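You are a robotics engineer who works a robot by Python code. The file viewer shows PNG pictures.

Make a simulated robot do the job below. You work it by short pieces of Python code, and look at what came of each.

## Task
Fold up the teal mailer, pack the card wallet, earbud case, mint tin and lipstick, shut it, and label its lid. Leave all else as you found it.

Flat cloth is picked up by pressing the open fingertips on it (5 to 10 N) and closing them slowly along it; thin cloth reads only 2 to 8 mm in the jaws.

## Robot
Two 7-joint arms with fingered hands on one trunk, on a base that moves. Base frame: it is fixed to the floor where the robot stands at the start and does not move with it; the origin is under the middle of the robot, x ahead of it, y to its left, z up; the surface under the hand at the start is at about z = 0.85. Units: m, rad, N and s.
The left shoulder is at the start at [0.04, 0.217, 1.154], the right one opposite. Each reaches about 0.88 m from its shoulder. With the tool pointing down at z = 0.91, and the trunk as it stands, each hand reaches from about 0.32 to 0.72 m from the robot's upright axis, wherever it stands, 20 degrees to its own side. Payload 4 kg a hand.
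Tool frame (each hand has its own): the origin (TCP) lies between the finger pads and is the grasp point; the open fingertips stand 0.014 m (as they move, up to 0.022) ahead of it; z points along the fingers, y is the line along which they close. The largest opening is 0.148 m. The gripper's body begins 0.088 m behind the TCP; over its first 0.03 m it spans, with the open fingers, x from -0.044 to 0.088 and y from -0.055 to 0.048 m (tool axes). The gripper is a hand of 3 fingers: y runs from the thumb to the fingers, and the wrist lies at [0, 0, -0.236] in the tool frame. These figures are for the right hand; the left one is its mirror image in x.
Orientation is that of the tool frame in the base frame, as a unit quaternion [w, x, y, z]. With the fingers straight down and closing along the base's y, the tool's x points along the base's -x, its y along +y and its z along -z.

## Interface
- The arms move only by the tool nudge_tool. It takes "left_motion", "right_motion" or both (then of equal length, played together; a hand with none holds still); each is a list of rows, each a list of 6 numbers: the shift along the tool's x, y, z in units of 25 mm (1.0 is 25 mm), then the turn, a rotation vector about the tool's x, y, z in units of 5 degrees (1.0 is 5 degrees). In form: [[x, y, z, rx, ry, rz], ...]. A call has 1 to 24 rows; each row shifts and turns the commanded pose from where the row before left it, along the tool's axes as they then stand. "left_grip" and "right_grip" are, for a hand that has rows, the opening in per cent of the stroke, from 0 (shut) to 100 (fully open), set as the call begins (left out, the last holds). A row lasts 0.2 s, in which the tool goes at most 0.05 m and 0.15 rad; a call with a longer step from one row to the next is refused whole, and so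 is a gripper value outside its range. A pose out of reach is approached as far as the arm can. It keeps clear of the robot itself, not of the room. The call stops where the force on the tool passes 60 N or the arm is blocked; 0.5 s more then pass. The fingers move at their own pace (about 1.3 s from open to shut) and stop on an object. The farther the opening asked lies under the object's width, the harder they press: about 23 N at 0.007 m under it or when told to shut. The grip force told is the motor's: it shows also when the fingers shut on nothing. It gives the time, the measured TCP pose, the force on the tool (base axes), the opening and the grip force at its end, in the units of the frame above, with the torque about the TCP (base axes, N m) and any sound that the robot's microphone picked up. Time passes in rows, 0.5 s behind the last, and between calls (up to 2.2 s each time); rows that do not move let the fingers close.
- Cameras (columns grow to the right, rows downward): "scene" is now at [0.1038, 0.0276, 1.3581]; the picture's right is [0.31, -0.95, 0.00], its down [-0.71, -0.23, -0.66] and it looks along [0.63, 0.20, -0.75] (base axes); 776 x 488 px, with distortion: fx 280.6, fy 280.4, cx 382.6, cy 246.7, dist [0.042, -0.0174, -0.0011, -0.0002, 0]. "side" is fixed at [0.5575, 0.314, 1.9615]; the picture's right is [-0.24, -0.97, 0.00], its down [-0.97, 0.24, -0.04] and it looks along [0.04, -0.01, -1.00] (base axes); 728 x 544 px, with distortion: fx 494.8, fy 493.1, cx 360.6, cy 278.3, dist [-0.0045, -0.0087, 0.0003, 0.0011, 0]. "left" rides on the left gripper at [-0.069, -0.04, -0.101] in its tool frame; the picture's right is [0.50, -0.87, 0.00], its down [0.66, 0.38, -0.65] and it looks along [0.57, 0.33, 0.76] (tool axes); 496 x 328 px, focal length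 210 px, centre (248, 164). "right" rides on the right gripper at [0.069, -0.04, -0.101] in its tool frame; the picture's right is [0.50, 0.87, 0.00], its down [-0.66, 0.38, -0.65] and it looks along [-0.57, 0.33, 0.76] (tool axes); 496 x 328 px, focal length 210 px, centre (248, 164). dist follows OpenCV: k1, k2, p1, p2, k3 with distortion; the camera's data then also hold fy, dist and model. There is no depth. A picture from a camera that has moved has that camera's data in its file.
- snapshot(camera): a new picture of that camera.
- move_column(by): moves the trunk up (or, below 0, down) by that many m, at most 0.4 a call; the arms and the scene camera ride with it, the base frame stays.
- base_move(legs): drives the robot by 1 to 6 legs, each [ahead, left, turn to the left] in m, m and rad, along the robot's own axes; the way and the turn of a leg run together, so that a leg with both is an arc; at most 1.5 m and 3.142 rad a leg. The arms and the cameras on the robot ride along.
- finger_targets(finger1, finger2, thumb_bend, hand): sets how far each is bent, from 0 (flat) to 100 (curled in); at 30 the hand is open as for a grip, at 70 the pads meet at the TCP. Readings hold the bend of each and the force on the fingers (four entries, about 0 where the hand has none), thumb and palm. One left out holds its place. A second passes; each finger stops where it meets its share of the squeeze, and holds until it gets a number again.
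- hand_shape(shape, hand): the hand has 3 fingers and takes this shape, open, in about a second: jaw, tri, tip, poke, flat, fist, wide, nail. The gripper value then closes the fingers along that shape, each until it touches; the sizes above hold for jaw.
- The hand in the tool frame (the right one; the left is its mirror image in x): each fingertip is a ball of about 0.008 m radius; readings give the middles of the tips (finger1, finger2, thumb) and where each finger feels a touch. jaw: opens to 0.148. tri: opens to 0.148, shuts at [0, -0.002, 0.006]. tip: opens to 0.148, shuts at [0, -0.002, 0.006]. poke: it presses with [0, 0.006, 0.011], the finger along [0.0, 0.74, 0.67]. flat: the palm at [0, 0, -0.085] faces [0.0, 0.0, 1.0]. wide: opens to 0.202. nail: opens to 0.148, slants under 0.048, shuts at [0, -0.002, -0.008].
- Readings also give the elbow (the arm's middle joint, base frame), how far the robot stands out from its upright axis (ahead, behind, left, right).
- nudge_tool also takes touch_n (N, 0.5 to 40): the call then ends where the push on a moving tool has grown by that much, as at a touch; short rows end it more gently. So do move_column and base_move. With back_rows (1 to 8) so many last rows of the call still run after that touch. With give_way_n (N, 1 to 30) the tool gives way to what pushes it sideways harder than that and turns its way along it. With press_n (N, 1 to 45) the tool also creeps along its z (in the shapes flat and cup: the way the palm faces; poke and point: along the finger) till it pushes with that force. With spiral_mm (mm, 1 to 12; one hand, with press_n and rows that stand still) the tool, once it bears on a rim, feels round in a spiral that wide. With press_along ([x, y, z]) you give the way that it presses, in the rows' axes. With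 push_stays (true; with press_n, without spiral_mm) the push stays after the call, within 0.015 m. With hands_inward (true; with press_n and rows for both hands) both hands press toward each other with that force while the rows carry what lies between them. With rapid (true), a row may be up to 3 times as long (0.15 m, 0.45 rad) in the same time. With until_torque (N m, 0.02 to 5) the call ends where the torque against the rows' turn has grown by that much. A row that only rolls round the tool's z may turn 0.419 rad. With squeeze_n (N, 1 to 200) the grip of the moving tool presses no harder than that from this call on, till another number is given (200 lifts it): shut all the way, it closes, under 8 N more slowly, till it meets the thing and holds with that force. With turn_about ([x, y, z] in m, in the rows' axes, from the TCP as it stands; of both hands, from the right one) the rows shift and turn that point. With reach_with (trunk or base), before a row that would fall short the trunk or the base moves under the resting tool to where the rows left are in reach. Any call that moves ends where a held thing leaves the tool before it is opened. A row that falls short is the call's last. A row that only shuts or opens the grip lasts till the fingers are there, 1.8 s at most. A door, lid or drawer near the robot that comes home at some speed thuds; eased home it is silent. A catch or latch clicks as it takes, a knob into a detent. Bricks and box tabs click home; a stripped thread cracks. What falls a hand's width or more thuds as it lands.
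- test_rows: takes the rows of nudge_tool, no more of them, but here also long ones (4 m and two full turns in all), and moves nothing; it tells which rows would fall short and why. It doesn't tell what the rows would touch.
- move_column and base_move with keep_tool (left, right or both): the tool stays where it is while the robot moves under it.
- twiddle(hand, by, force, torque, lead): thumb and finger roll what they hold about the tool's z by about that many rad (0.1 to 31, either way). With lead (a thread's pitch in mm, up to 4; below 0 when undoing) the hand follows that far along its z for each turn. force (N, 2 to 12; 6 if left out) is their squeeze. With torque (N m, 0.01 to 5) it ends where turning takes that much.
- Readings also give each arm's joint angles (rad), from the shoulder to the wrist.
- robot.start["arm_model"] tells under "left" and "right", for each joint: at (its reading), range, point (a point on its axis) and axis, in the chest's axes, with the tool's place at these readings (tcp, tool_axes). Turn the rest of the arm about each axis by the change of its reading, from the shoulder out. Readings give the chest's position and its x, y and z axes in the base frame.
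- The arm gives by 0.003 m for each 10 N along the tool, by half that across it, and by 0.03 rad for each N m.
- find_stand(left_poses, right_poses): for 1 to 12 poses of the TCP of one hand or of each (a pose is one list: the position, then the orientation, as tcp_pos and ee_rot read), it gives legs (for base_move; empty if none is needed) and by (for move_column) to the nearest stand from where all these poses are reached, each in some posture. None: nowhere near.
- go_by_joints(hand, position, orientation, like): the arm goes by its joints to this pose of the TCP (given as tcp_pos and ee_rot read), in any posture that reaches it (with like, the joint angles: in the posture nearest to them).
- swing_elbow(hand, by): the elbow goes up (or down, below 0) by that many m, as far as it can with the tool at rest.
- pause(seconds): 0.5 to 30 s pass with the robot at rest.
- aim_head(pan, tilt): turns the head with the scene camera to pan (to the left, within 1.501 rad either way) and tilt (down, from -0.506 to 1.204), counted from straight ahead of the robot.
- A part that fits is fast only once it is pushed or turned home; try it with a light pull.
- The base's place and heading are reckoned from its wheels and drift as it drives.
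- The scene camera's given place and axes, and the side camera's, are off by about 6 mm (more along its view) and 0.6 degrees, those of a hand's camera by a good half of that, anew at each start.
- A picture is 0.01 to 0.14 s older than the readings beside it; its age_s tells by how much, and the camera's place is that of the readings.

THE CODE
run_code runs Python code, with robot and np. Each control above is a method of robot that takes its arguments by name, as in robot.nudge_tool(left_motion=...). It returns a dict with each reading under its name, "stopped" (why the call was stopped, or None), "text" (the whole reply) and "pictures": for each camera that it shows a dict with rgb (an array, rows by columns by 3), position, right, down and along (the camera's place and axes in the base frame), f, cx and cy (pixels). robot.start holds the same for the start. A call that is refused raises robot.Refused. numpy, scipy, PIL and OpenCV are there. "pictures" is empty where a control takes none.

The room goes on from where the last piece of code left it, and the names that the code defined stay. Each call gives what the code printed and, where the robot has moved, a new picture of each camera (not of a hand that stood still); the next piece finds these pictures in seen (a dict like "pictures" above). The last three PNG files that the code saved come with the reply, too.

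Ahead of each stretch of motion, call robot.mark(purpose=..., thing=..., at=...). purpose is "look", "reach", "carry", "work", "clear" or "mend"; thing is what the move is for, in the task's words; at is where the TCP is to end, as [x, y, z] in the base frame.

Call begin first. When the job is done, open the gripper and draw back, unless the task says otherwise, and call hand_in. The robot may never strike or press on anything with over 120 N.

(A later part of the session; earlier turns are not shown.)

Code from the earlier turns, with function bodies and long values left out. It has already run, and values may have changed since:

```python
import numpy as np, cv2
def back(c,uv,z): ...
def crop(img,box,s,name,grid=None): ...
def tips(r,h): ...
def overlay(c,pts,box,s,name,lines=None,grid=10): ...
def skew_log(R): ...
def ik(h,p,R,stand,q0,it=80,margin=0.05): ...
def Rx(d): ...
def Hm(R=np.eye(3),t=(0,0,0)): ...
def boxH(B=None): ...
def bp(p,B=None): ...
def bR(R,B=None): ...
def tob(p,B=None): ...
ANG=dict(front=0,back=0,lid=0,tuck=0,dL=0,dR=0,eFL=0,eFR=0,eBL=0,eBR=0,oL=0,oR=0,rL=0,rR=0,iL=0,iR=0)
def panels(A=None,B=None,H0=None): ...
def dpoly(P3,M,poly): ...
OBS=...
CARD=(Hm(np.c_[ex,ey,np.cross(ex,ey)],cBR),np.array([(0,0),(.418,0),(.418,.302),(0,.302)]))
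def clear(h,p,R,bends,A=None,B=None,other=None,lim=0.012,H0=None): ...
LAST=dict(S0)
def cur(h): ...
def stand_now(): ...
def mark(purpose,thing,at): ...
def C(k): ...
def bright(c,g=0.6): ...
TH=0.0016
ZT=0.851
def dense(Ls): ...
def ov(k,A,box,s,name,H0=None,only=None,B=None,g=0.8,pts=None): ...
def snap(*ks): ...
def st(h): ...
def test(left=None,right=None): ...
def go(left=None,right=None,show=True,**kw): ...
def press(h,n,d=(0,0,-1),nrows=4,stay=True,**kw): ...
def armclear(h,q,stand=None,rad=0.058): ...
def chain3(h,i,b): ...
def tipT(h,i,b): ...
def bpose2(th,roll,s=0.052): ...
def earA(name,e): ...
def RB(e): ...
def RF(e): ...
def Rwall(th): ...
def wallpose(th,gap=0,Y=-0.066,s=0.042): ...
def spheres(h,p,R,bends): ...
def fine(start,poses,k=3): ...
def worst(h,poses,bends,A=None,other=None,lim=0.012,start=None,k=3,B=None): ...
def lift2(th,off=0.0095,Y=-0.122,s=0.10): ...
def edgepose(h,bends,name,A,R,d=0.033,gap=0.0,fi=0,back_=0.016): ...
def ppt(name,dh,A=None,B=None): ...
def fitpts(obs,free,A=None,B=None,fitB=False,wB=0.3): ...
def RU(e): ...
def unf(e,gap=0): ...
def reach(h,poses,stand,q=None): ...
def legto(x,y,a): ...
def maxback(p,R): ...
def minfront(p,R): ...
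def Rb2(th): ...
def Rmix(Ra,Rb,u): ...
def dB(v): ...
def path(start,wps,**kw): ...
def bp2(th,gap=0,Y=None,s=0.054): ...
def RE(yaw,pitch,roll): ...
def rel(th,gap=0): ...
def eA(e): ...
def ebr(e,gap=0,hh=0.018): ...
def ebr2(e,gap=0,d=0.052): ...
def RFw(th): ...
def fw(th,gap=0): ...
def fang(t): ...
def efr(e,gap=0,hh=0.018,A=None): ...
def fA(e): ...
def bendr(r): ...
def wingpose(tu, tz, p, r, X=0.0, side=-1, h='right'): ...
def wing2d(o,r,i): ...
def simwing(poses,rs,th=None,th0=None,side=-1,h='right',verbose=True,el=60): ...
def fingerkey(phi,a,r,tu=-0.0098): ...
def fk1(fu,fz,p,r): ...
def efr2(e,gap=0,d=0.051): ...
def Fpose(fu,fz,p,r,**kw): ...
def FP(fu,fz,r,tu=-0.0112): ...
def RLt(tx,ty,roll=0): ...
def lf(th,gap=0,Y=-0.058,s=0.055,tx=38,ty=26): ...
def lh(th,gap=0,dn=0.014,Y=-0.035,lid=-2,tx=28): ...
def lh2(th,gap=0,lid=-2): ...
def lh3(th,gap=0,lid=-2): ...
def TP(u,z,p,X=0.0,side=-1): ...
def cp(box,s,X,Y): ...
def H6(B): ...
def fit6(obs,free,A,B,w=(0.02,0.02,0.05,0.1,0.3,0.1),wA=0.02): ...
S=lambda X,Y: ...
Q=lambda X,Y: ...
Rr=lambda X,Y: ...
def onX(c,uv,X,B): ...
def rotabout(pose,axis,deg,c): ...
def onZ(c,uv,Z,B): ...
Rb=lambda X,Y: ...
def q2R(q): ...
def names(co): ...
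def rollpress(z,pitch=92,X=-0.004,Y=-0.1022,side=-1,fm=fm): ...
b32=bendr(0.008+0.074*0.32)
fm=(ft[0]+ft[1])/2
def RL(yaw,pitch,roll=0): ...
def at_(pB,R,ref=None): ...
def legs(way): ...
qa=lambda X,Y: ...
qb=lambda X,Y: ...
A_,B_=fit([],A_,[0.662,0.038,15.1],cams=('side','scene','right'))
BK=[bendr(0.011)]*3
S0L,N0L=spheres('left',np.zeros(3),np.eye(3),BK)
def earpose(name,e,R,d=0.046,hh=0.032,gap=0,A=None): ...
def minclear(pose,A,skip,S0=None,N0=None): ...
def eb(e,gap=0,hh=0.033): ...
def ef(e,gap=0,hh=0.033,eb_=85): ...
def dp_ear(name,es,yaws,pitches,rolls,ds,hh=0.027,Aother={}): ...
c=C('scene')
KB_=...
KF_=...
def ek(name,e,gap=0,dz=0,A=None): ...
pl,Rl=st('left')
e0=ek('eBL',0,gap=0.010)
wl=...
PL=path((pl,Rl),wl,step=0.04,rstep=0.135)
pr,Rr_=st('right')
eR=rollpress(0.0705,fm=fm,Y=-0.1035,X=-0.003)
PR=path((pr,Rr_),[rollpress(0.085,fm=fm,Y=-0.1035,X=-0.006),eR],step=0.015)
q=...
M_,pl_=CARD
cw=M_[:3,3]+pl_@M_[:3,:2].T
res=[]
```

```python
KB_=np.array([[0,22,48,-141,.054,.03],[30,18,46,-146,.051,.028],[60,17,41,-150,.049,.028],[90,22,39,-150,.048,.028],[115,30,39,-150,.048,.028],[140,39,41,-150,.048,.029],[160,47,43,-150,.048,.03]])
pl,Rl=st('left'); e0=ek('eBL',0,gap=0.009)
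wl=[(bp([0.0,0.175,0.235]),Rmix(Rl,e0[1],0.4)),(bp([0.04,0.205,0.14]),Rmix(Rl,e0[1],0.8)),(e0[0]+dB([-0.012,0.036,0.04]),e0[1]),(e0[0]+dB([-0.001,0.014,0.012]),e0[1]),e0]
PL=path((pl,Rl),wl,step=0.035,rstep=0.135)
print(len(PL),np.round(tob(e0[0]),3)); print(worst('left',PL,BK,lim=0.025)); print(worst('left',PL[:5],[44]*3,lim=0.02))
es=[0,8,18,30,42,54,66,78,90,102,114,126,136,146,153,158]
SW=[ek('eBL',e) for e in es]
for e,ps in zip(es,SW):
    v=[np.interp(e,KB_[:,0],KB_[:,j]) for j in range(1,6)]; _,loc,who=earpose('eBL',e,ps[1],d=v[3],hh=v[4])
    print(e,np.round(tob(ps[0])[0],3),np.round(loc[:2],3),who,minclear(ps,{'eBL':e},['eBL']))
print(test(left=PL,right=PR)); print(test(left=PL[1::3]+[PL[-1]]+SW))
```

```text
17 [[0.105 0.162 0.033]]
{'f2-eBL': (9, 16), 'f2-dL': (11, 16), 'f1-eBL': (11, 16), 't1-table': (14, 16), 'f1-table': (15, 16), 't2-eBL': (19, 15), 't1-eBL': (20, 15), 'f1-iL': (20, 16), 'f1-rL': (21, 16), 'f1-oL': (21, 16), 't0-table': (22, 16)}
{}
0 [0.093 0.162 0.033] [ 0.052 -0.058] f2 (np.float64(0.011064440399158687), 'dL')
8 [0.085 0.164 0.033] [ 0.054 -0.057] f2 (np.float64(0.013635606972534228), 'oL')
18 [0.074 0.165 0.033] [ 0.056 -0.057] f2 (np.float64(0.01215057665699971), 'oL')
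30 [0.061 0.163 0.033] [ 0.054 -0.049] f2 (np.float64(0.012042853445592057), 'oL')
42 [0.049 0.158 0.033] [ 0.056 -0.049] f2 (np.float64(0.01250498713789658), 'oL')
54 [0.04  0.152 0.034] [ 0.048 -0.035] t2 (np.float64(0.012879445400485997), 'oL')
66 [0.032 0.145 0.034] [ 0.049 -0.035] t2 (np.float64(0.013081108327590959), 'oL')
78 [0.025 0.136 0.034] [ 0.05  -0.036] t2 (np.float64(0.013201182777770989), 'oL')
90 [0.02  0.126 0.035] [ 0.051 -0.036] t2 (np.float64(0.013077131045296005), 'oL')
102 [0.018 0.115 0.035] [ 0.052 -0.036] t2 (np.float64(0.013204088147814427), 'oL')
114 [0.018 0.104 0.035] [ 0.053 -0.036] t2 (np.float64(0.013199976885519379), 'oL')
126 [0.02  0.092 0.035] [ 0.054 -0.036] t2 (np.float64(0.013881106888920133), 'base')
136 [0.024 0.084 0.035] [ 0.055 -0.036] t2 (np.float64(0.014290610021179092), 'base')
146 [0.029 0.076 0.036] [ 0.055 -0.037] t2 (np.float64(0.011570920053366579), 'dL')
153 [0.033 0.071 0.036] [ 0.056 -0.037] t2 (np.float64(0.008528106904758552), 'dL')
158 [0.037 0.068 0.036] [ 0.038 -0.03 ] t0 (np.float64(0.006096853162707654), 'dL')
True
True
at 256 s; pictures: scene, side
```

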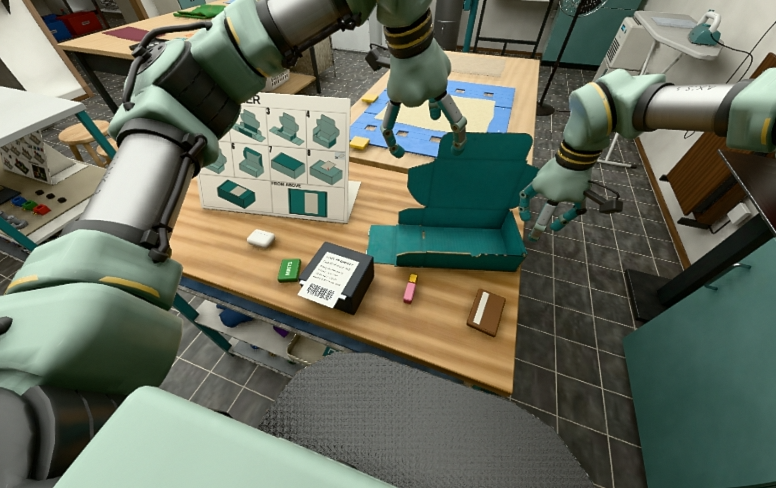

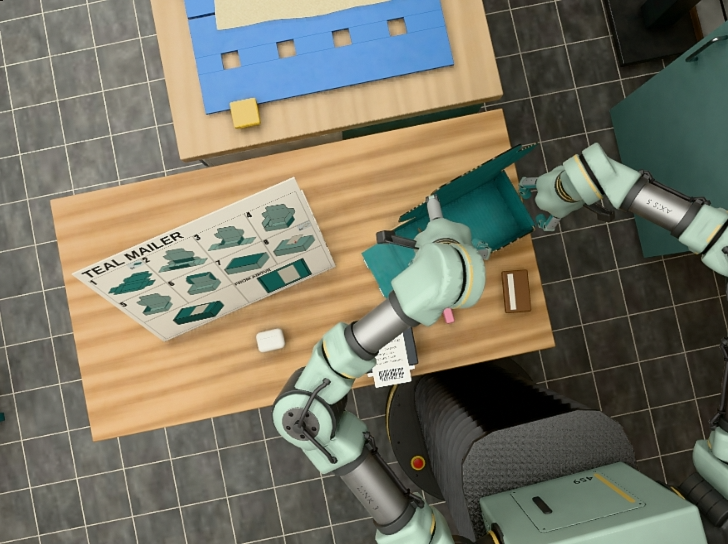

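```python
mark('reach','teal mailer: back left ear',e0[0])
r=go(left=PL,right=PR,left_grip=4)
print(np.round(tob(tips(LAST,'right')),4)); print(r['left_fingertips'])
mark('work','teal mailer: hold the right wall down',cur('right')[0])
r=press('right',22,nrows=5,stay=True)
print(np.round(tob(tips(LAST,'right')),4),r.get('right_touch'))
```

```text
t 260.4 stopped: None
  left p [0.7212, 0.2227, 0.8827] F [-0.4, 0.4, -0.3] T [0.04, 0.03, -0.01] gap 0.0067 bend [69.0, 68.0, 68.0] ff [0.0, 0.1, 0.1, 0.1, 0.0, 0.1] q [ 1.18  0.66 -1.24  1.31 -1.87  1.02 -1.4 ]
  right p [0.6909, -0.0761, 0.9365] F [-0.2, 0.8, 0.0] T [-0.01, 0.02, 0.03] gap 0.0475 bend [57.0, 57.0, 57.0] ff [0.1, 0.1, 0.1, 0.0, 0.1, 0.0] q [ 1.83  0.2  -2.24  1.   -1.46  1.47  1.52]
   left miss mm [ 0.6 -0.9 -1.2] deg [-0.3  0.1  0.1] elbow [0.3722, 0.4784, 1.072]
   right miss mm [ 0.3 -0.1  0.6] deg [-0.1 -0.1  0.2] elbow [0.4515, -0.2031, 1.2554]
[[-0.0295 -0.1038  0.0795]
 [ 0.0257 -0.1028  0.0792]
 [-0.0027 -0.1517  0.0806]]
[[-0.009, 0.005, 0.0064], [0.0095, 0.0058, 0.0057], [0.0004, -0.0108, 0.0059]]
t 262.1 stopped: None
  ( left [0.7182, 0.2247, 0.8842] F [0.3, 0.6, 1.1] )
  right p [0.691, -0.0734, 0.9321] F [-1.1, 0.6, 22.7] T [0.32, 0.21, 0.05] gap 0.0489 bend [58.0, 58.0, 57.0] ff [13.4, 8.8, 0.1, 0.0, 0.0, 0.1] q [ 1.81  0.2  -2.23  0.98 -1.46  1.46  1.51]
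[[-0.0302 -0.1019  0.0754]
 [ 0.0247 -0.1021  0.0753]
 [-0.0019 -0.1491  0.0759]] [[0.0255, 0.0161, 0.0137], [-0.0261, 0.0163, 0.0134], None]
at 262 s; pictures: scene, right, left, side
```

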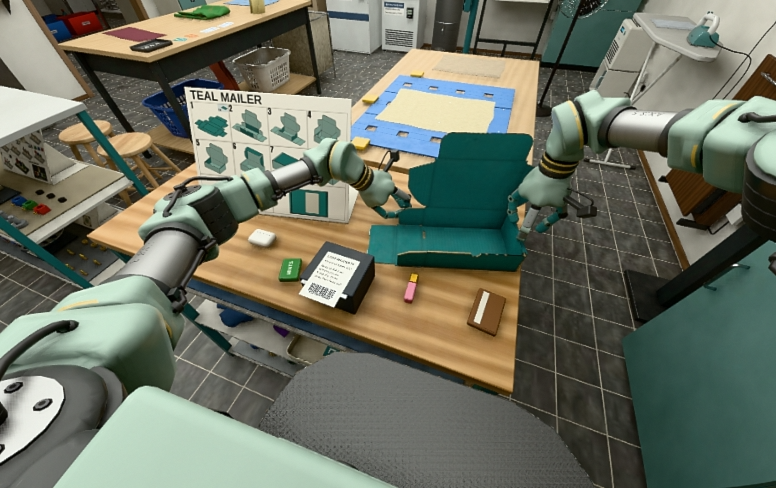

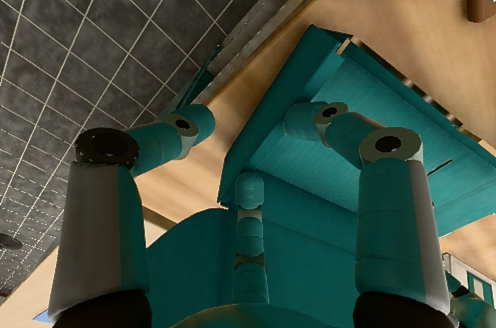

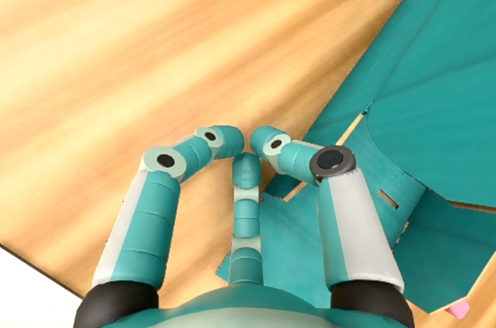

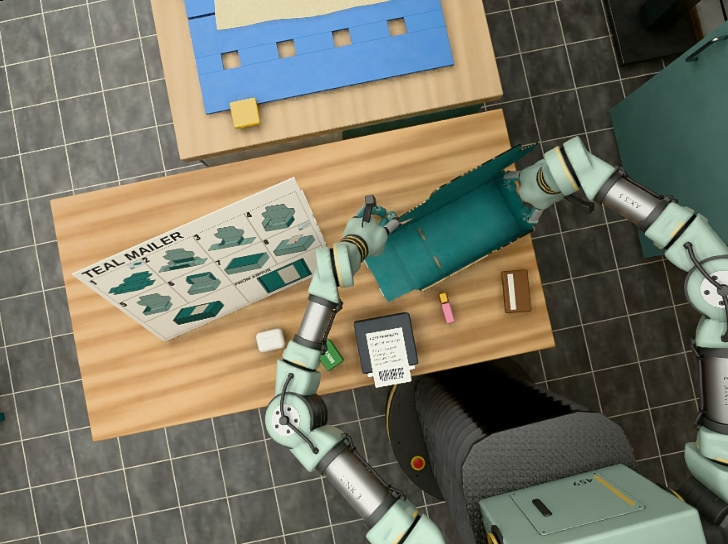

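```python
mark('work','teal mailer: back left ear',SW[-1][0])
r=go(left=SW[:13])
print(r['left_finger forces'],r.get('left_touch'))
r=go(left=SW[13:],touch_n=3)
print(r['left_finger forces'],r.get('left_touch'))
snap('side','scene','right')
ov('side',{'eBL':158},(370,170,480,280),8,'a.png',only=['eBL','back','base'])
ov('scene',{'eBL':158},(370,170,480,280),8,'b.png',only=['eBL','back','base'])
```

```text
t 265.3 stopped: None
  left p [0.6633, 0.1261, 0.8877] F [-1.0, 0.2, -0.3] T [-0.01, 0.01, 0.01] gap 0.0058 bend [69.0, 68.0, 69.0] ff [0.0, 0.0, 0.0, 0.1, 0.7, 0.0] q [ 0.98  0.6  -1.16  1.8  -2.7   1.09 -0.32]
  ( right [0.6907, -0.0738, 0.9337] F [-1.1, -0.4, 22.1] )
   left miss mm [ 0.2 -0.6  1.4] deg [ 0. -0. -0.] elbow [0.3591, 0.4622, 1.018]
[0.0, 0.0, 0.0, 0.1, 0.7, 0.0] [None, None, [-0.0051, -0.0131, 0.0157]]
t 266.8 stopped: None
  left p [0.6801, 0.1143, 0.8869] F [1.0, 1.0, -0.3] T [-0.02, 0.02, -0.03] gap 0.0065 bend [69.0, 68.0, 68.0] ff [0.0, 0.1, 0.0, 0.0, 0.6, 0.2] q [ 1.02  0.51 -1.19  1.76 -2.86  1.25 -0.18]
  ( right [0.6908, -0.0737, 0.934] F [-0.4, 0.2, 22.5] )
   left miss mm [ 0.2 -0.7  0.1] deg [-0.2  0.1 -0.1] elbow [0.3777, 0.4289, 1.0167]
[0.0, 0.1, 0.0, 0.0, 0.6, 0.2] [None, None, [-0.0046, -0.013, 0.0145]]
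at 267 s; pictures: scene, left, side, a.png, b.png
```

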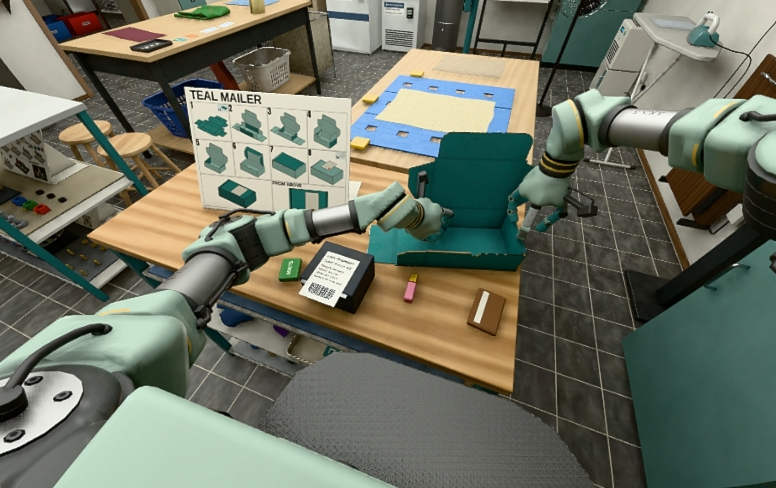

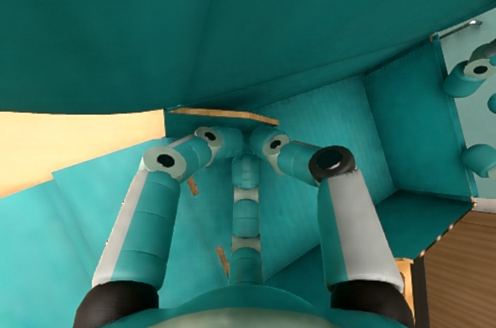

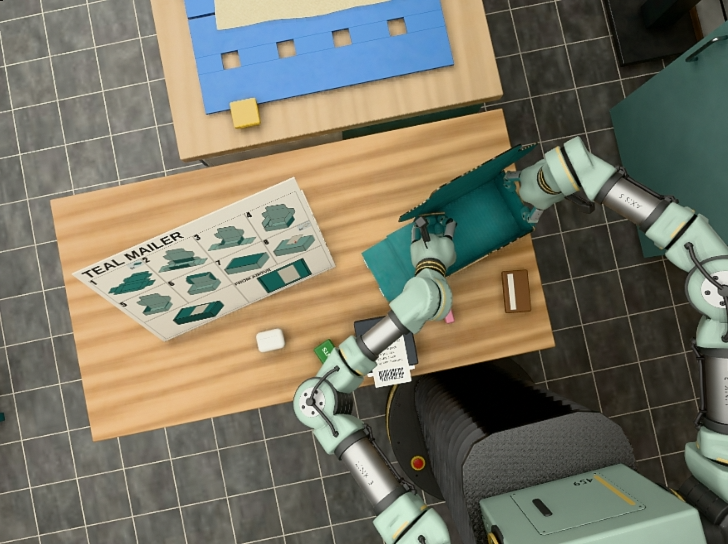

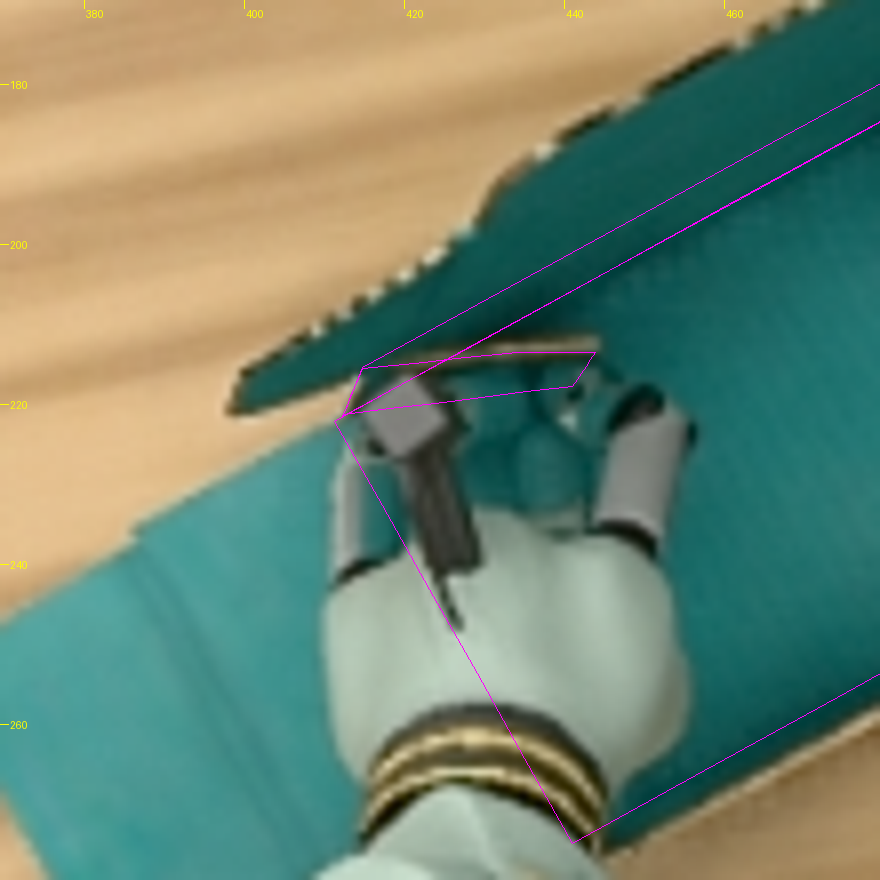

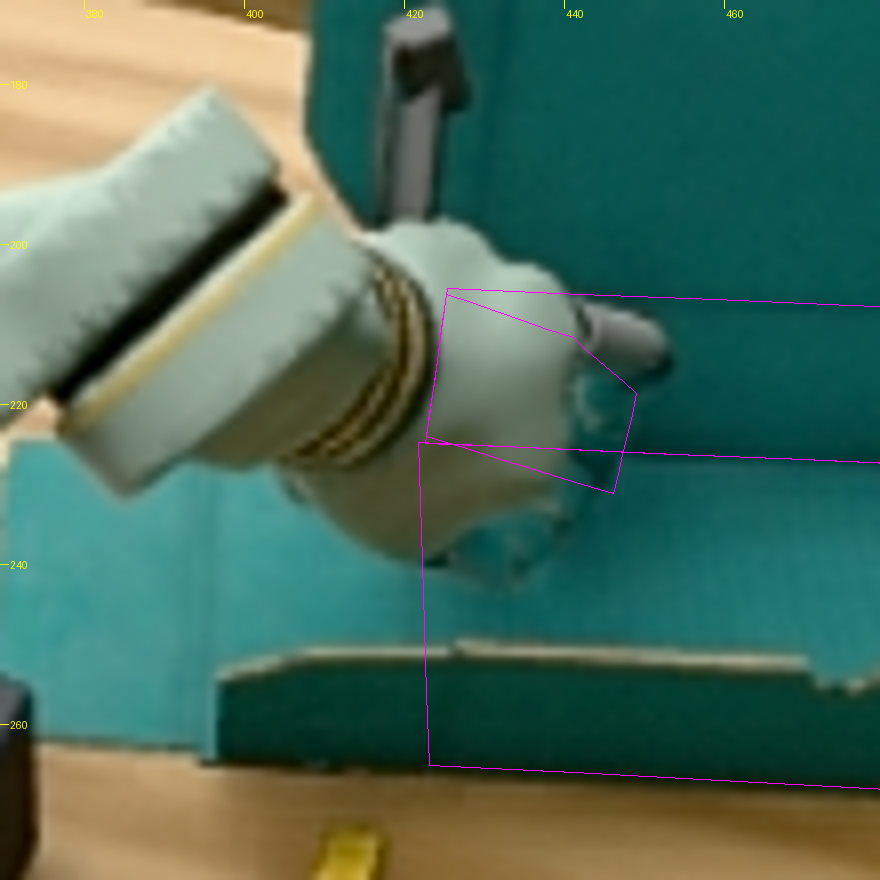

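```python
Ab={'eBL':88}
f0=ek('eFL',0,gap=0.007,A=Ab); print(np.round(tob(f0[0]),3))
b1=ek('eBL',80)
wl=[ek('eBL',e) for e in (140,115,92)]+[(b1[0]+dB([-0.008,0.012,0.012]),b1[1]),(bp([-0.035,0.15,0.082]),Rmix(b1[1],f0[1],0.45)),(bp([-0.09,0.152,0.085]),Rmix(b1[1],f0[1],0.9)),(f0[0]+dB([-0.002,0,0.022]),f0[1]),f0]
PL=path(st('left'),wl,step=0.024,rstep=0.135)
print(len(PL)); print(worst('left',PL[6:],BK,A=Ab,lim=0.016,start=PL[5]))
esf=[0,8,18,30,42,54,66,78,90,102,114,126,136,146,153,159]
SF=[ek('eFL',e,A=Ab) for e in esf]
for e,ps in zip(esf,SF):
    v=[np.interp(e,KF_[:,0],KF_[:,j]) for j in range(1,6)]; _,loc,who=earpose('eFL',e,ps[1],d=v[3],hh=v[4])
    print(e,np.round(tob(ps[0])[0],3),np.round(loc[:2],3),who,minclear(ps,{**Ab,'eFL':e},['eFL']))
print(test(left=PL)); print(test(left=PL[2::3]+[PL[-1]]+SF))
q=np.array(LAST['left_joint angles'])
for ps in PL[2::3]+SF[::3]:
    q,err=ik('left',*ps,stand_now(),q); print(round(err*1000),np.round(q,2),armclear('left',q))
```

```text
[[-0.104  0.167  0.038]]
20
{'t1-eFL': (6, 9), 'f0-eFL': (7, 13), 'f1-printer': (9, 12), 't2-eFL': (13, 7), 'f1-eFL': (13, 8), 't0-eFL': (15, 9)}
0 [-0.095  0.167  0.039] [0.046 0.066] f0 (np.float64(0.016721706491249752), 'printer')
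8 [-0.09   0.168  0.038] [0.047 0.065] f0 (np.float64(0.014427279995250479), 'printer')
18 [-0.083  0.169  0.037] [0.049 0.063] f0 (np.float64(0.011886074341455768), 'printer')
30 [-0.073  0.168  0.036] [0.052 0.06 ] f0 (np.float64(0.009853434635103424), 'printer')
42 [-0.061  0.165  0.036] [0.056 0.059] f0 (np.float64(0.008294125494390051), 'printer')
54 [-0.049  0.158  0.036] [0.06  0.057] f0 (np.float64(0.014284473559029816), 'oL')
66 [-0.04   0.148  0.036] [0.057 0.048] f0 (np.float64(0.01427142018726399), 'oL')
78 [-0.035  0.138  0.036] [0.057 0.048] f0 (np.float64(0.014685574105540696), 'oL')
90 [-0.032  0.126  0.036] [0.057 0.047] f0 (np.float64(0.012249255266385307), 'eBL')
102 [-0.029  0.115  0.037] [0.046 0.032] t0 (np.float64(0.00781938261672624), 'eBL')
114 [-0.029  0.105  0.037] [0.048 0.031] t0 (np.float64(0.011723730843543355), 'eBL')
126 [-0.027  0.096  0.037] [0.033 0.033] t2 (np.float64(0.015268709498467108), 'eBL')
136 [-0.026  0.087  0.038] [0.038 0.034] t2 (np.float64(0.013497242575716419), 'eBL')
146 [-0.029  0.079  0.037] [0.042 0.034] t2 (np.float64(0.012787961101958404), 'eBL')
153 [-0.032  0.074  0.037] [0.044 0.034] t2 (np.float64(0.012645240848589973), 'dL')
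159 [-0.035  0.069  0.037] [0.046 0.034] t2 (np.float64(0.011696459566179582), 'front')
True
True
0 [ 0.97  0.68 -1.17  1.78 -2.49  0.93 -0.47] (array([0.343, 0.481, 1.023]), {'table': 115, 'printer': 49, 'label': 48, 'card': 161})
0 [ 1.07  0.83 -1.24  1.73 -1.95  0.83 -1.  ] (array([0.326, 0.522, 1.062]), {'table': 145, 'printer': 72, 'label': 77, 'card': 140})
0 [ 1.17  0.86 -1.3   1.76 -1.79  0.93 -1.43] (array([0.33 , 0.528, 1.088]), {'table': 176, 'printer': 104, 'label': 107, 'card': 155})
0 [ 1.25  0.85 -1.36  1.79 -1.74  1.04 -1.8 ] (array([0.337, 0.528, 1.106]), {'table': 197, 'printer': 124, 'label': 125, 'card': 168})
0 [ 1.33  0.83 -1.42  1.84 -1.75  1.15 -2.1 ] (array([0.347, 0.522, 1.123]), {'table': 213, 'printer': 140, 'label': 139, 'card': 185})
0 [ 1.36  0.85 -1.5   1.93 -1.8   1.2  -2.34] (array([0.344, 0.527, 1.129]), {'table': 206, 'printer': 132, 'label': 131, 'card': 202})
0 [ 1.32  0.83 -1.52  1.87 -1.81  1.17 -2.4 ] (array([0.346, 0.522, 1.118]), {'table': 181, 'printer': 108, 'label': 108, 'card': 181})
0 [ 1.3   0.82 -1.49  1.73 -1.69  1.18 -2.48] (array([0.349, 0.517, 1.11 ]), {'table': 171, 'printer': 100, 'label': 104, 'card': 149})
0 [ 1.26  0.72 -1.44  1.43 -1.45  1.26 -2.81] (array([0.368, 0.49 , 1.095]), {'table': 150, 'printer': 89, 'label': 101, 'card': 88})
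0 [ 1.29  0.58 -1.47  1.26 -1.43  1.37 -2.81] (array([0.397, 0.449, 1.097]), {'table': 150, 'printer': 94, 'label': 104, 'card': 71})
0 [ 1.37  0.47 -1.55  1.18 -1.49  1.42 -2.55] (array([0.421, 0.41 , 1.116]), {'table': 168, 'printer': 115, 'label': 119, 'card': 98})
0 [ 1.39  0.43 -1.57  1.2  -1.52  1.39 -2.4 ] (array([0.426, 0.398, 1.12 ]), {'table': 172, 'printer': 119, 'label': 122, 'card': 121})
at 267 s; pictures: scene, side
```

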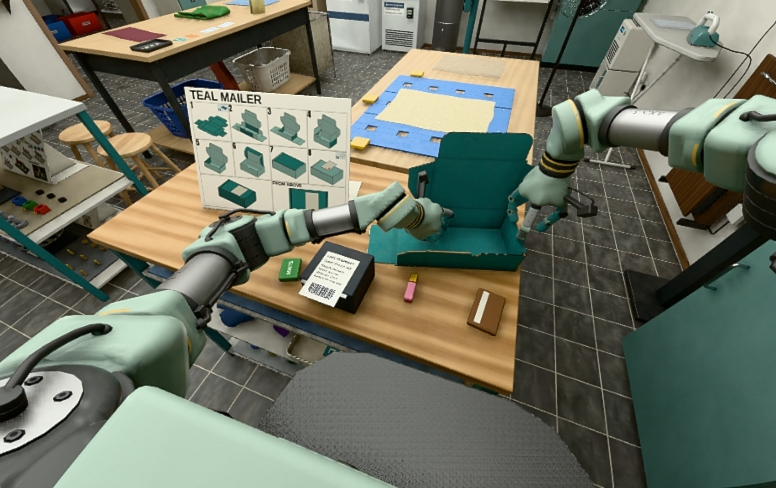

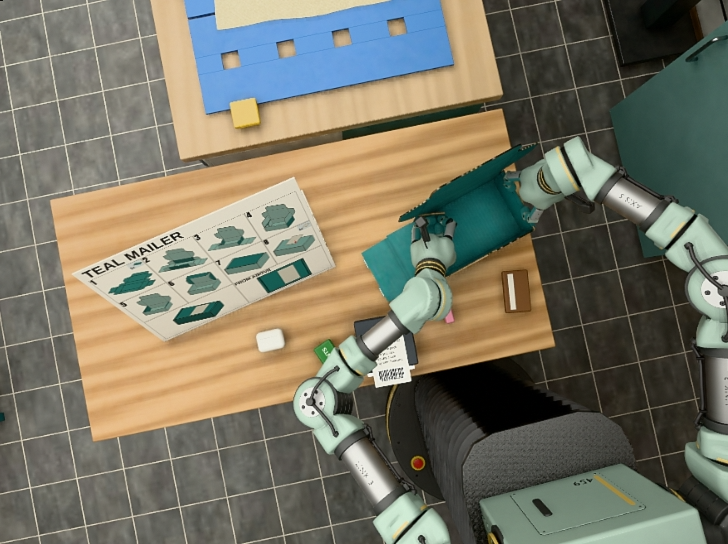

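```python
wl=[ek('eBL',e) for e in (140,115,92)]+[(b1[0]+dB([-0.008,0.012,0.014]),b1[1]),(bp([-0.035,0.148,0.088]),Rmix(b1[1],f0[1],0.45)),(bp([-0.09,0.15,0.092]),Rmix(b1[1],f0[1],0.9)),(f0[0]+dB([-0.002,-0.004,0.024]),f0[1]),f0]
PL=path(st('left'),wl,step=0.024,rstep=0.135)
print(len(PL)); print(worst('left',PL[6:],BK,A=Ab,lim=0.014,start=PL[5]))
mark('reach','teal mailer: front left ear',f0[0])
r=go(left=PL)
snap('side','scene')
ov('side',{'eBL':88},(370,170,480,310),7,'a.png',only=['eBL','back','base'])
ov('scene',{'eBL':88},(370,170,480,280),8,'b.png',only=['eBL','back','base'])
```

```text
20
{'f0-eFL': (7, 13), 'f1-printer': (10, 12), 't1-eFL': (12, 8), 'f1-eFL': (13, 12)}
t 272.3 stopped: None
  left p [0.5187, 0.1738, 0.8893] F [0.1, 1.1, 0.1] T [0.04, 0.0, 0.01] gap 0.0064 bend [69.0, 68.0, 68.0] ff [0.0, 0.0, 0.1, 0.0, 0.0, 0.0] q [ 1.3   0.83 -1.49  1.91 -1.85  1.19 -2.37]
  ( right [0.6908, -0.0736, 0.9338] F [-0.6, -0.1, 23.2] )
   left miss mm [ 0.8 -0.1  0.4] deg [-0.3  0.1 -0.2] elbow [0.3442, 0.5266, 1.1116]
at 272 s; pictures: scene, left, side, a.png, b.png
```

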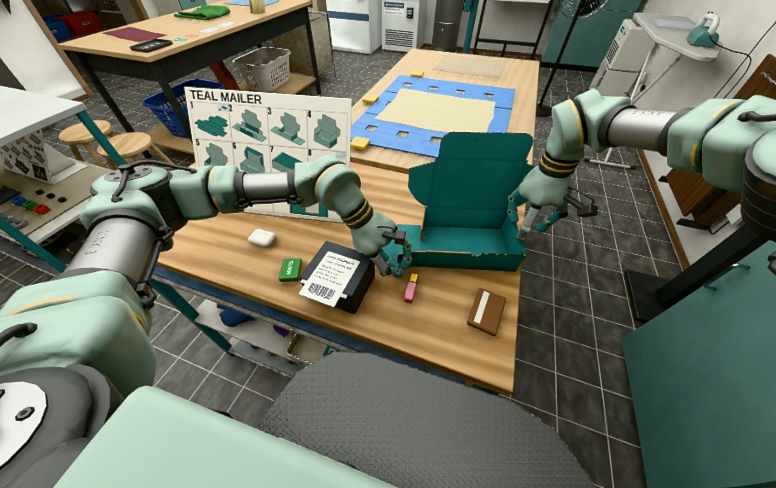

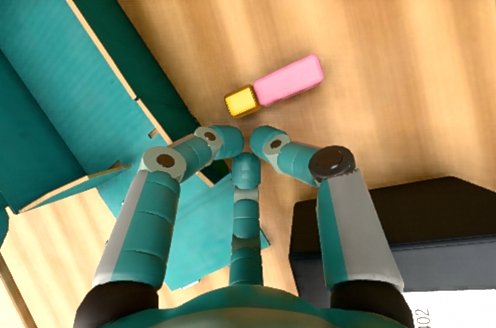

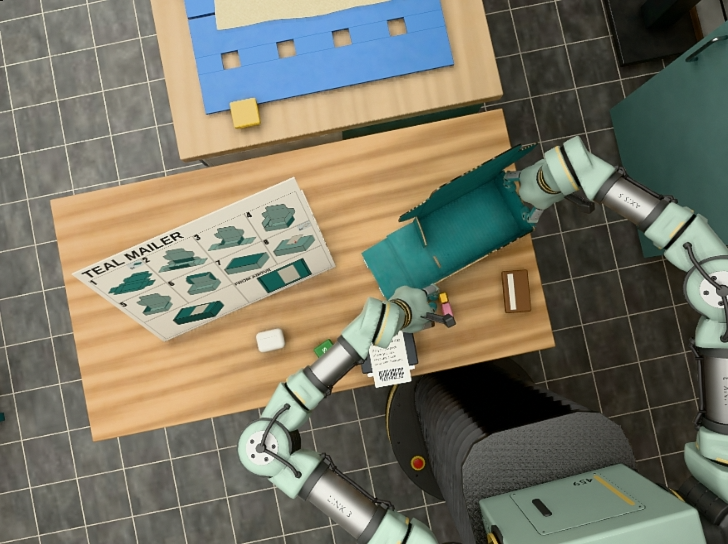

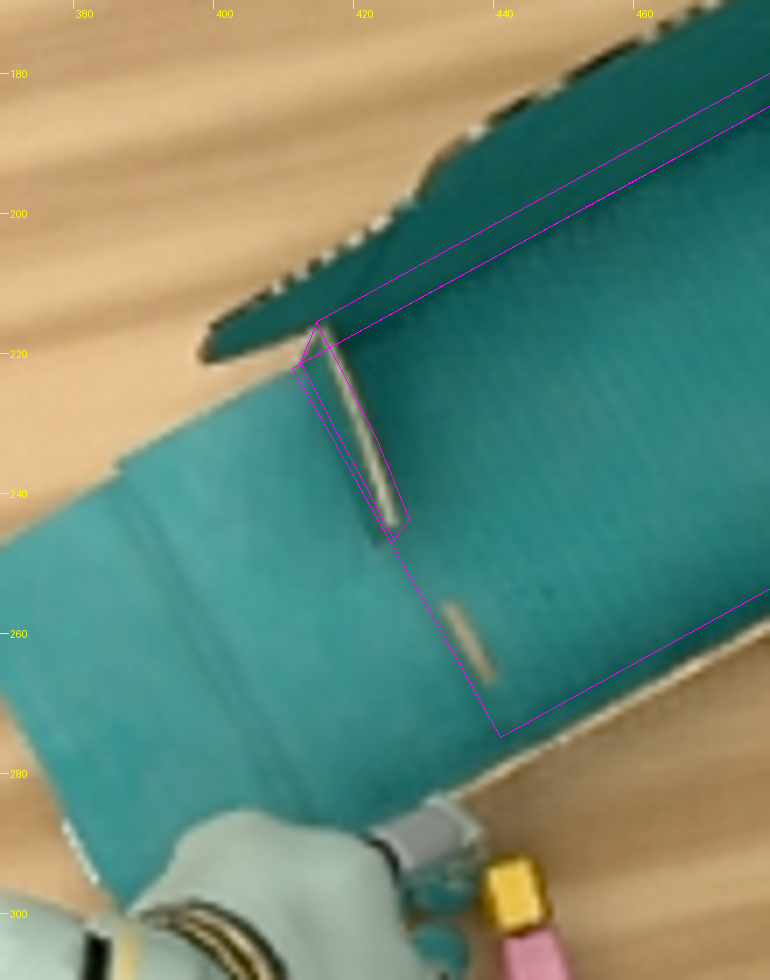

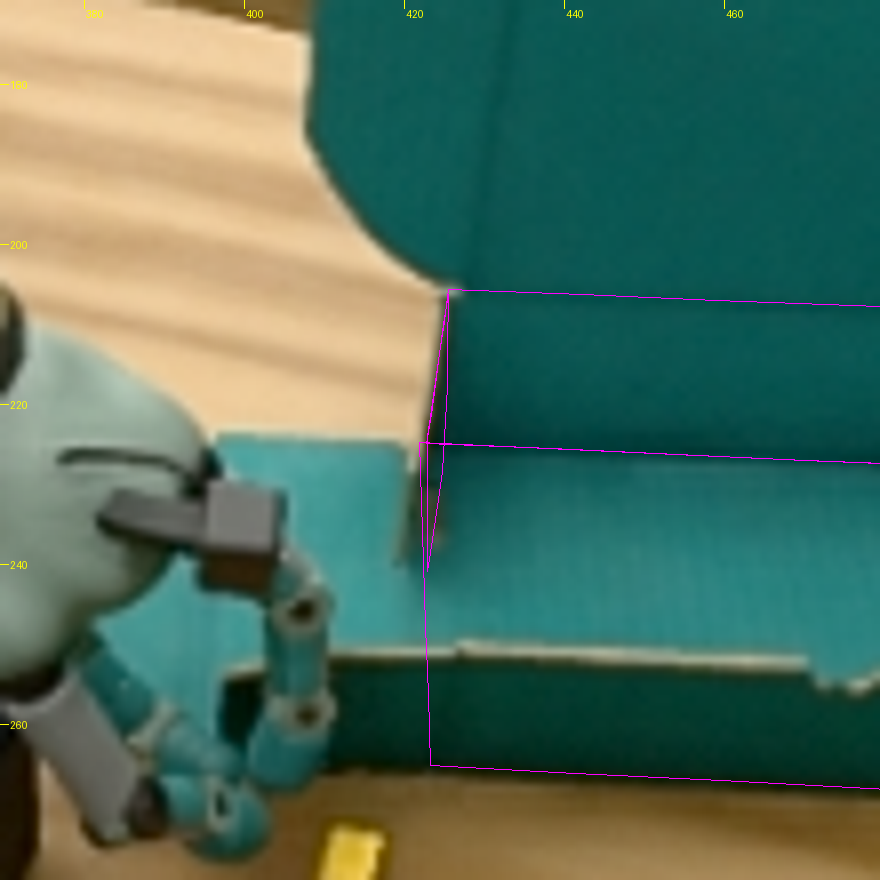

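```python
Ab={'eBL':83}; ANG.update(Ab); A_.update(Ab)
esf=[0,8,18,30,42,54,66,78,90,102,114,126,136,146,153,159,163]
SF=[ek('eFL',e,A=Ab) for e in esf]
print([ (e,round(1000*minclear(ps,{'eFL':e},['eFL'])[0])) for e,ps in zip(esf,SF)])
mark('work','teal mailer: front left ear',SF[-1][0])
r=go(left=SF)
print(r['left_finger forces'],r.get('left_touch'))
snap('side','scene')
ov('side',{'eFL':163},(370,190,480,310),7,'a.png',only=['eBL','eFL','front','base'])
ov('left',{'eFL':163},(60,20,420,300),2.6,'b.png',only=['eBL','eFL','front','base'])
```

```text
[(0, 17), (8, 14), (18, 12), (30, 10), (42, 8), (54, 14), (66, 14), (78, 15), (90, 11), (102, 10), (114, 15), (126, 14), (136, 11), (146, 11), (153, 12), (159, 12), (163, 9)]
t 276.8 stopped: None
  left p [0.6095, 0.0933, 0.8881] F [0.9, 0.1, 0.1] T [-0.01, 0.05, 0.04] gap 0.0057 bend [68.0, 68.0, 68.0] ff [0.1, 0.0, 0.0, 0.0, 1.0, 0.0] q [ 1.37  0.42 -1.52  1.23 -1.58  1.42 -2.36]
  ( right [0.691, -0.0738, 0.9338] F [-0.4, 0.1, 22.4] )
   left miss mm [ 0.9 -1.3  0.6] deg [ 0.   0.1 -0.1] elbow [0.4255, 0.3997, 1.1101]
[0.1, 0.0, 0.0, 0.0, 1.0, 0.0] [None, None, [0.0018, -0.0349, -0.0138]]
at 277 s; pictures: scene, left, side, a.png, b.png
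```

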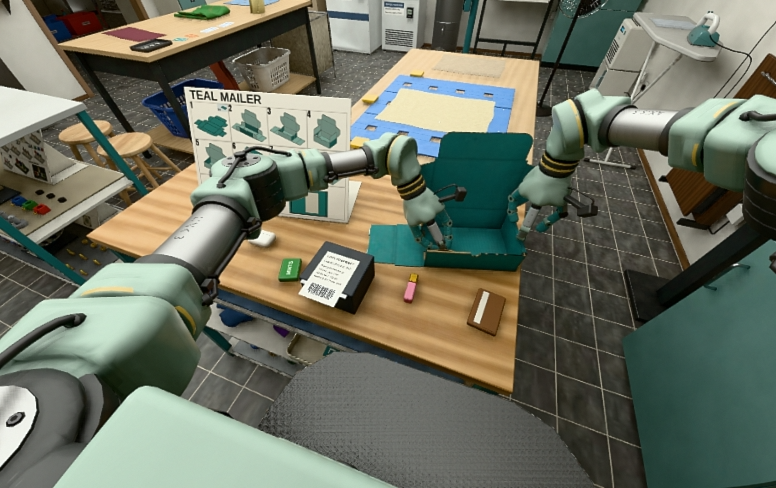

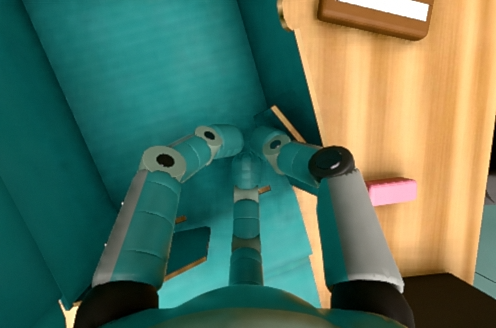

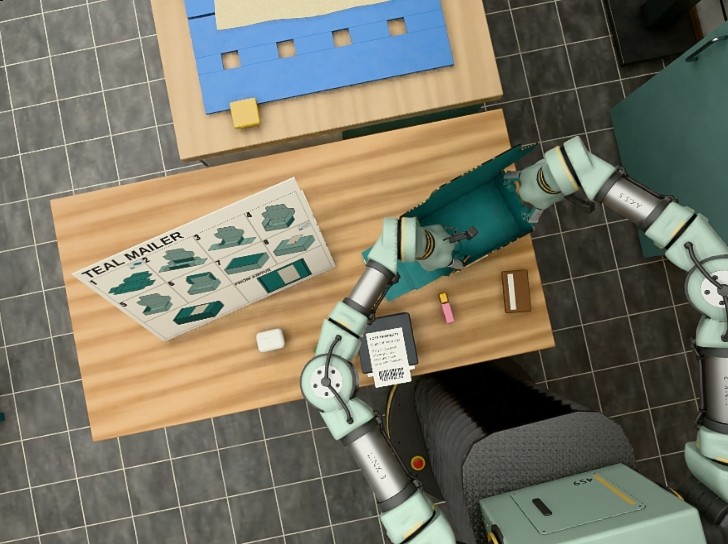

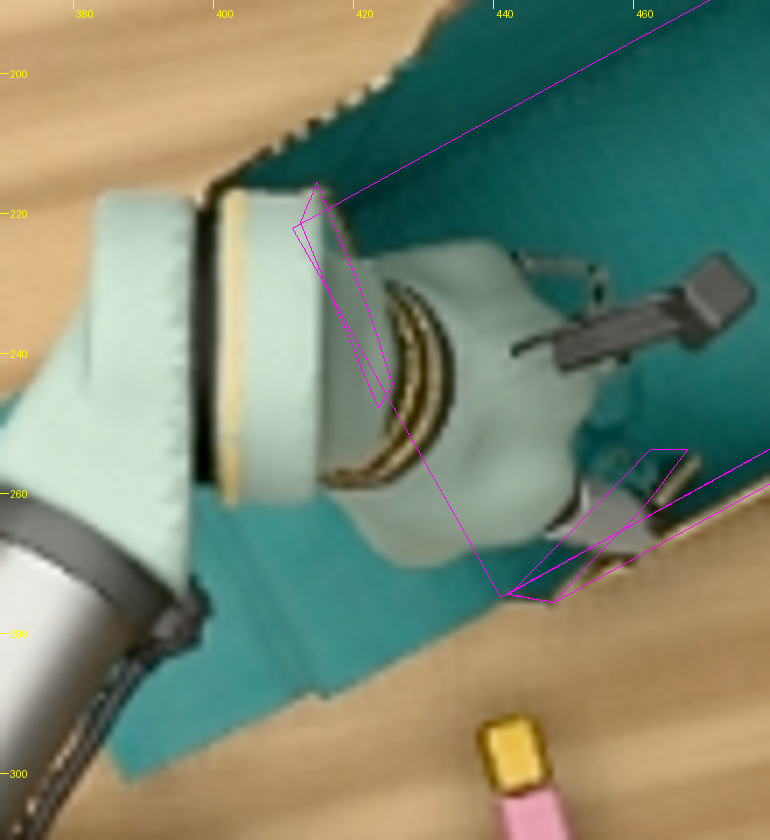

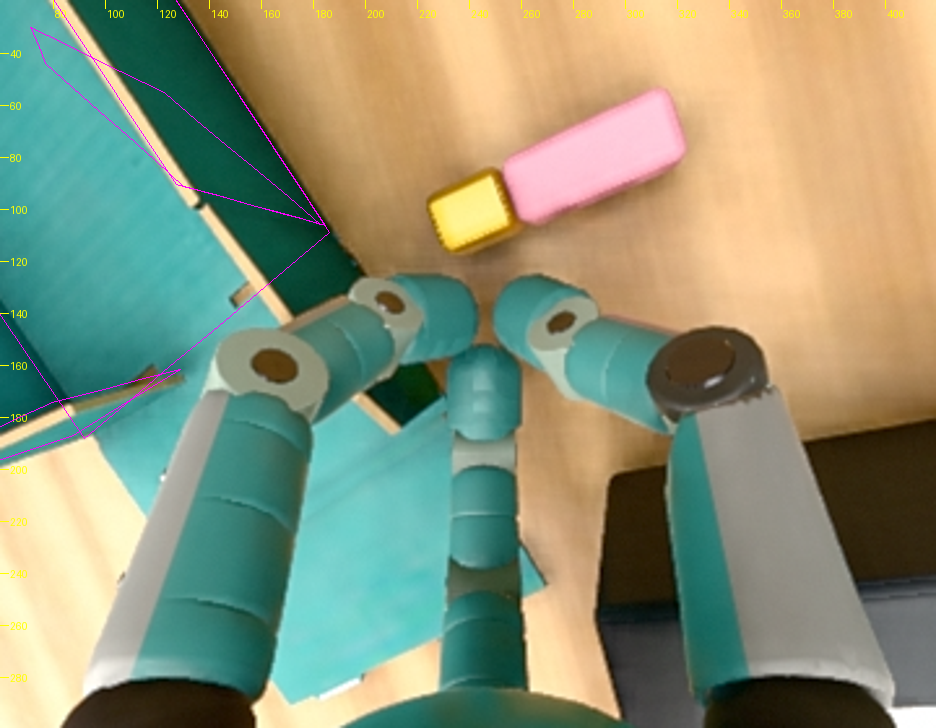

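```python
A_.update(eFL=89); ANG.update(A_)
B57=[b32]*3; S57,N57=spheres('left',np.zeros(3),np.eye(3),B57); up57=np.array([x in('t0','f0','t2','f2') for x in N57]); lo57=np.array([x in('t1','f1') for x in N57])
refU=(tipT('left',0,b32)+tipT('left',2,b32))/2; refD=tipT('left',1,b32)
Rt_=RL(0,20,-120); print(np.round(bR(np.eye(3)).T@Rt_@np.array([tipT('left',i,b32) for i in range(3)]).T,4).T)
def tiltH(t): return boxH()@Hm(t=(0,-.108,0))@Hm(Rx(t))@Hm(t=(0,.108,0))
def wl_pose(th,rl,il,a,pitch,gap=0,tilt=0,X=-0.003):
    A={'oL':th,'rL':rl,'iL':il}; Pn=panels(A,H0=tiltH(tilt)); M,poly=Pn['iL']; poly=np.array([(0,-.066),(.0645,-.063),(.0645,.063),(0,.066)])
    R=RL(0,pitch,-120); n=-M[:3,2]; pc=M[:3,3]+M[:3,0]*a+dB([X,0,0]); Sx=S57[up57,:3]@R.T; rad=S57[up57,3]; p=pc+n*0.04-R@refU
    for it in range(25):
        dd=dpoly(Sx+p,M,poly)-rad-TH/2; m=dd.min()-gap
        if abs(m)<1e-4: break
        p=p-n*np.clip(m,-0.02,0.02)
    i=dd.argmin(); loc=M[:3,:3].T@(Sx[i]+p-M[:3,3])
    Xl=p+S57[lo57,:3]@R.T; dl=(dpoly(Xl,*Pn['oL'])-S57[lo57,3]-TH/2).min()
    tu,td=tob(p+R@refU)[0],tob(p+R@refD)[0]
    info='th %d phi %d p %d | up u,z %.3f %.3f low %.3f %.3f | contact a=%.3f %s | low-oL %.0f'%(th,rl+il,pitch,.107-tu[1],tu[2],.107-td[1],td[2],loc[0],N57[up57][i],dl*1000)
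    return (p,R),info,A
print(TH)
for args in [(0,0,0,.04,20,0.0,16),(0,0,0,.04,20,0.004,17),(20,6,5,.04,20,0,8),(30,8,6,.04,20),(45,8,6,.04,20),(60,8,6,.042,22),(75,8,6,.044,26),(90,8,6,.046,32),(90,16,14,.046,42),(90,26,24,.04,52),(90,36,34,.032,60),(90,46,44,.028,67),(90,56,54,.028,76),(90,66,66,.032,88),(90,72,74,.04,94),(90,76,79,.05,98)]:
    ps,info,A=wl_pose(*args); m=clear('left',*ps,B57,A,lim=0.014,H0=tiltH(args[6] if len(args)>6 else 0))
    print(info,{k:v for k,v in m.items() if k[-2:] not in('iL',)})
```

```text
[[ 0.0274 -0.0109  0.0129]
 [ 0.      0.0054 -0.0318]
 [-0.0274 -0.0109  0.0129]]
0.0016
th 0 phi 0 p 20 | up u,z -0.106 0.071 low -0.122 0.026 | contact a=0.068 f0 | low-oL 76 {'f1-table': 10}
th 0 phi 0 p 20 | up u,z -0.106 0.073 low -0.122 0.028 | contact a=0.068 f0 | low-oL 78 {'f1-table': 12}
th 20 phi 11 p 20 | up u,z -0.100 0.082 low -0.116 0.038 | contact a=0.062 f0 | low-oL 55 {}
th 30 phi 14 p 20 | up u,z -0.098 0.059 low -0.114 0.015 | contact a=0.047 f0 | low-oL 51 {'f1-table': -2, 't1-table': 7, 'palm-printer': 14}
th 45 phi 14 p 20 | up u,z -0.079 0.083 low -0.096 0.038 | contact a=0.040 t0 | low-oL 41 {}
th 60 phi 14 p 22 | up u,z -0.056 0.102 low -0.074 0.058 | contact a=0.042 t0 | low-oL 32 {}
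th 75 phi 14 p 26 | up u,z -0.028 0.115 low -0.049 0.073 | contact a=0.044 t0 | low-oL 23 {}
th 90 phi 14 p 32 | up u,z 0.003 0.121 low -0.022 0.080 | contact a=0.046 t0 | low-oL 17 {}
th 90 phi 30 p 42 | up u,z 0.017 0.118 low -0.015 0.083 | contact a=0.046 t0 | low-oL 13 {'t1-rL': 10, 't1-oL': 13}
th 90 phi 50 p 52 | up u,z 0.028 0.106 low -0.010 0.077 | contact a=0.040 t0 | low-oL 5 {'t1-rL': 4, 't1-oL': 5, 'f1-oL': 12, 'f1-rL': 12}
th 90 phi 70 p 60 | up u,z 0.031 0.092 low -0.010 0.068 | contact a=0.032 t2 | low-oL 1 {'t1-oL': 1, 't1-rL': 1, 'f1-oL': 9, 'f1-rL': 9, 't1-eFL': 10, 't1-eBL': 12}
th 90 phi 90 p 67 | up u,z 0.033 0.081 low -0.011 0.062 | contact a=0.028 t2 | low-oL 1 {'t1-oL': 1, 't1-rL': 2, 't1-eFL': 7, 't1-eBL': 7, 'f1-oL': 9, 'f1-rL': 9, 'f1-eBL': 13}
th 90 phi 110 p 76 | up u,z 0.035 0.070 low -0.011 0.058 | contact a=0.028 t2 | low-oL 2 {'t1-oL': 2, 't1-eBL': 4, 't1-rL': 4, 't1-eFL': 5, 'f1-oL': 8, 'f1-rL': 8, 'f1-eBL': 11, 'f1-eFL': 13}
th 90 phi 132 p 88 | up u,z 0.036 0.055 low -0.011 0.053 | contact a=0.032 t2 | low-oL 2 {'t1-eBL': 2, 't1-oL': 2, 't1-eFL': 4, 'f1-oL': 7, 'f1-eBL': 8, 't1-rL': 8, 'f1-rL': 8, 'f1-eFL': 11}
th 90 phi 146 p 94 | up u,z 0.037 0.041 low -0.011 0.044 | contact a=0.040 t2 | low-oL 1 {'t1-eBL': 1, 't1-oL': 1, 't1-eFL': 4, 'f1-eBL': 4, 'f1-oL': 6, 'f1-eFL': 8, 'f1-rL': 12}
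th 90 phi 155 p 98 | up u,z 0.036 0.027 low -0.011 0.034 | contact a=0.050 t2 | low-oL 1 {'t1-eBL': 1, 't1-oL': 1, 't1-eFL': 3, 'f1-eBL': 4, 'f1-oL': 6, 'f1-eFL': 7}
at 277 s; pictures: none, as the robot has not moved
```

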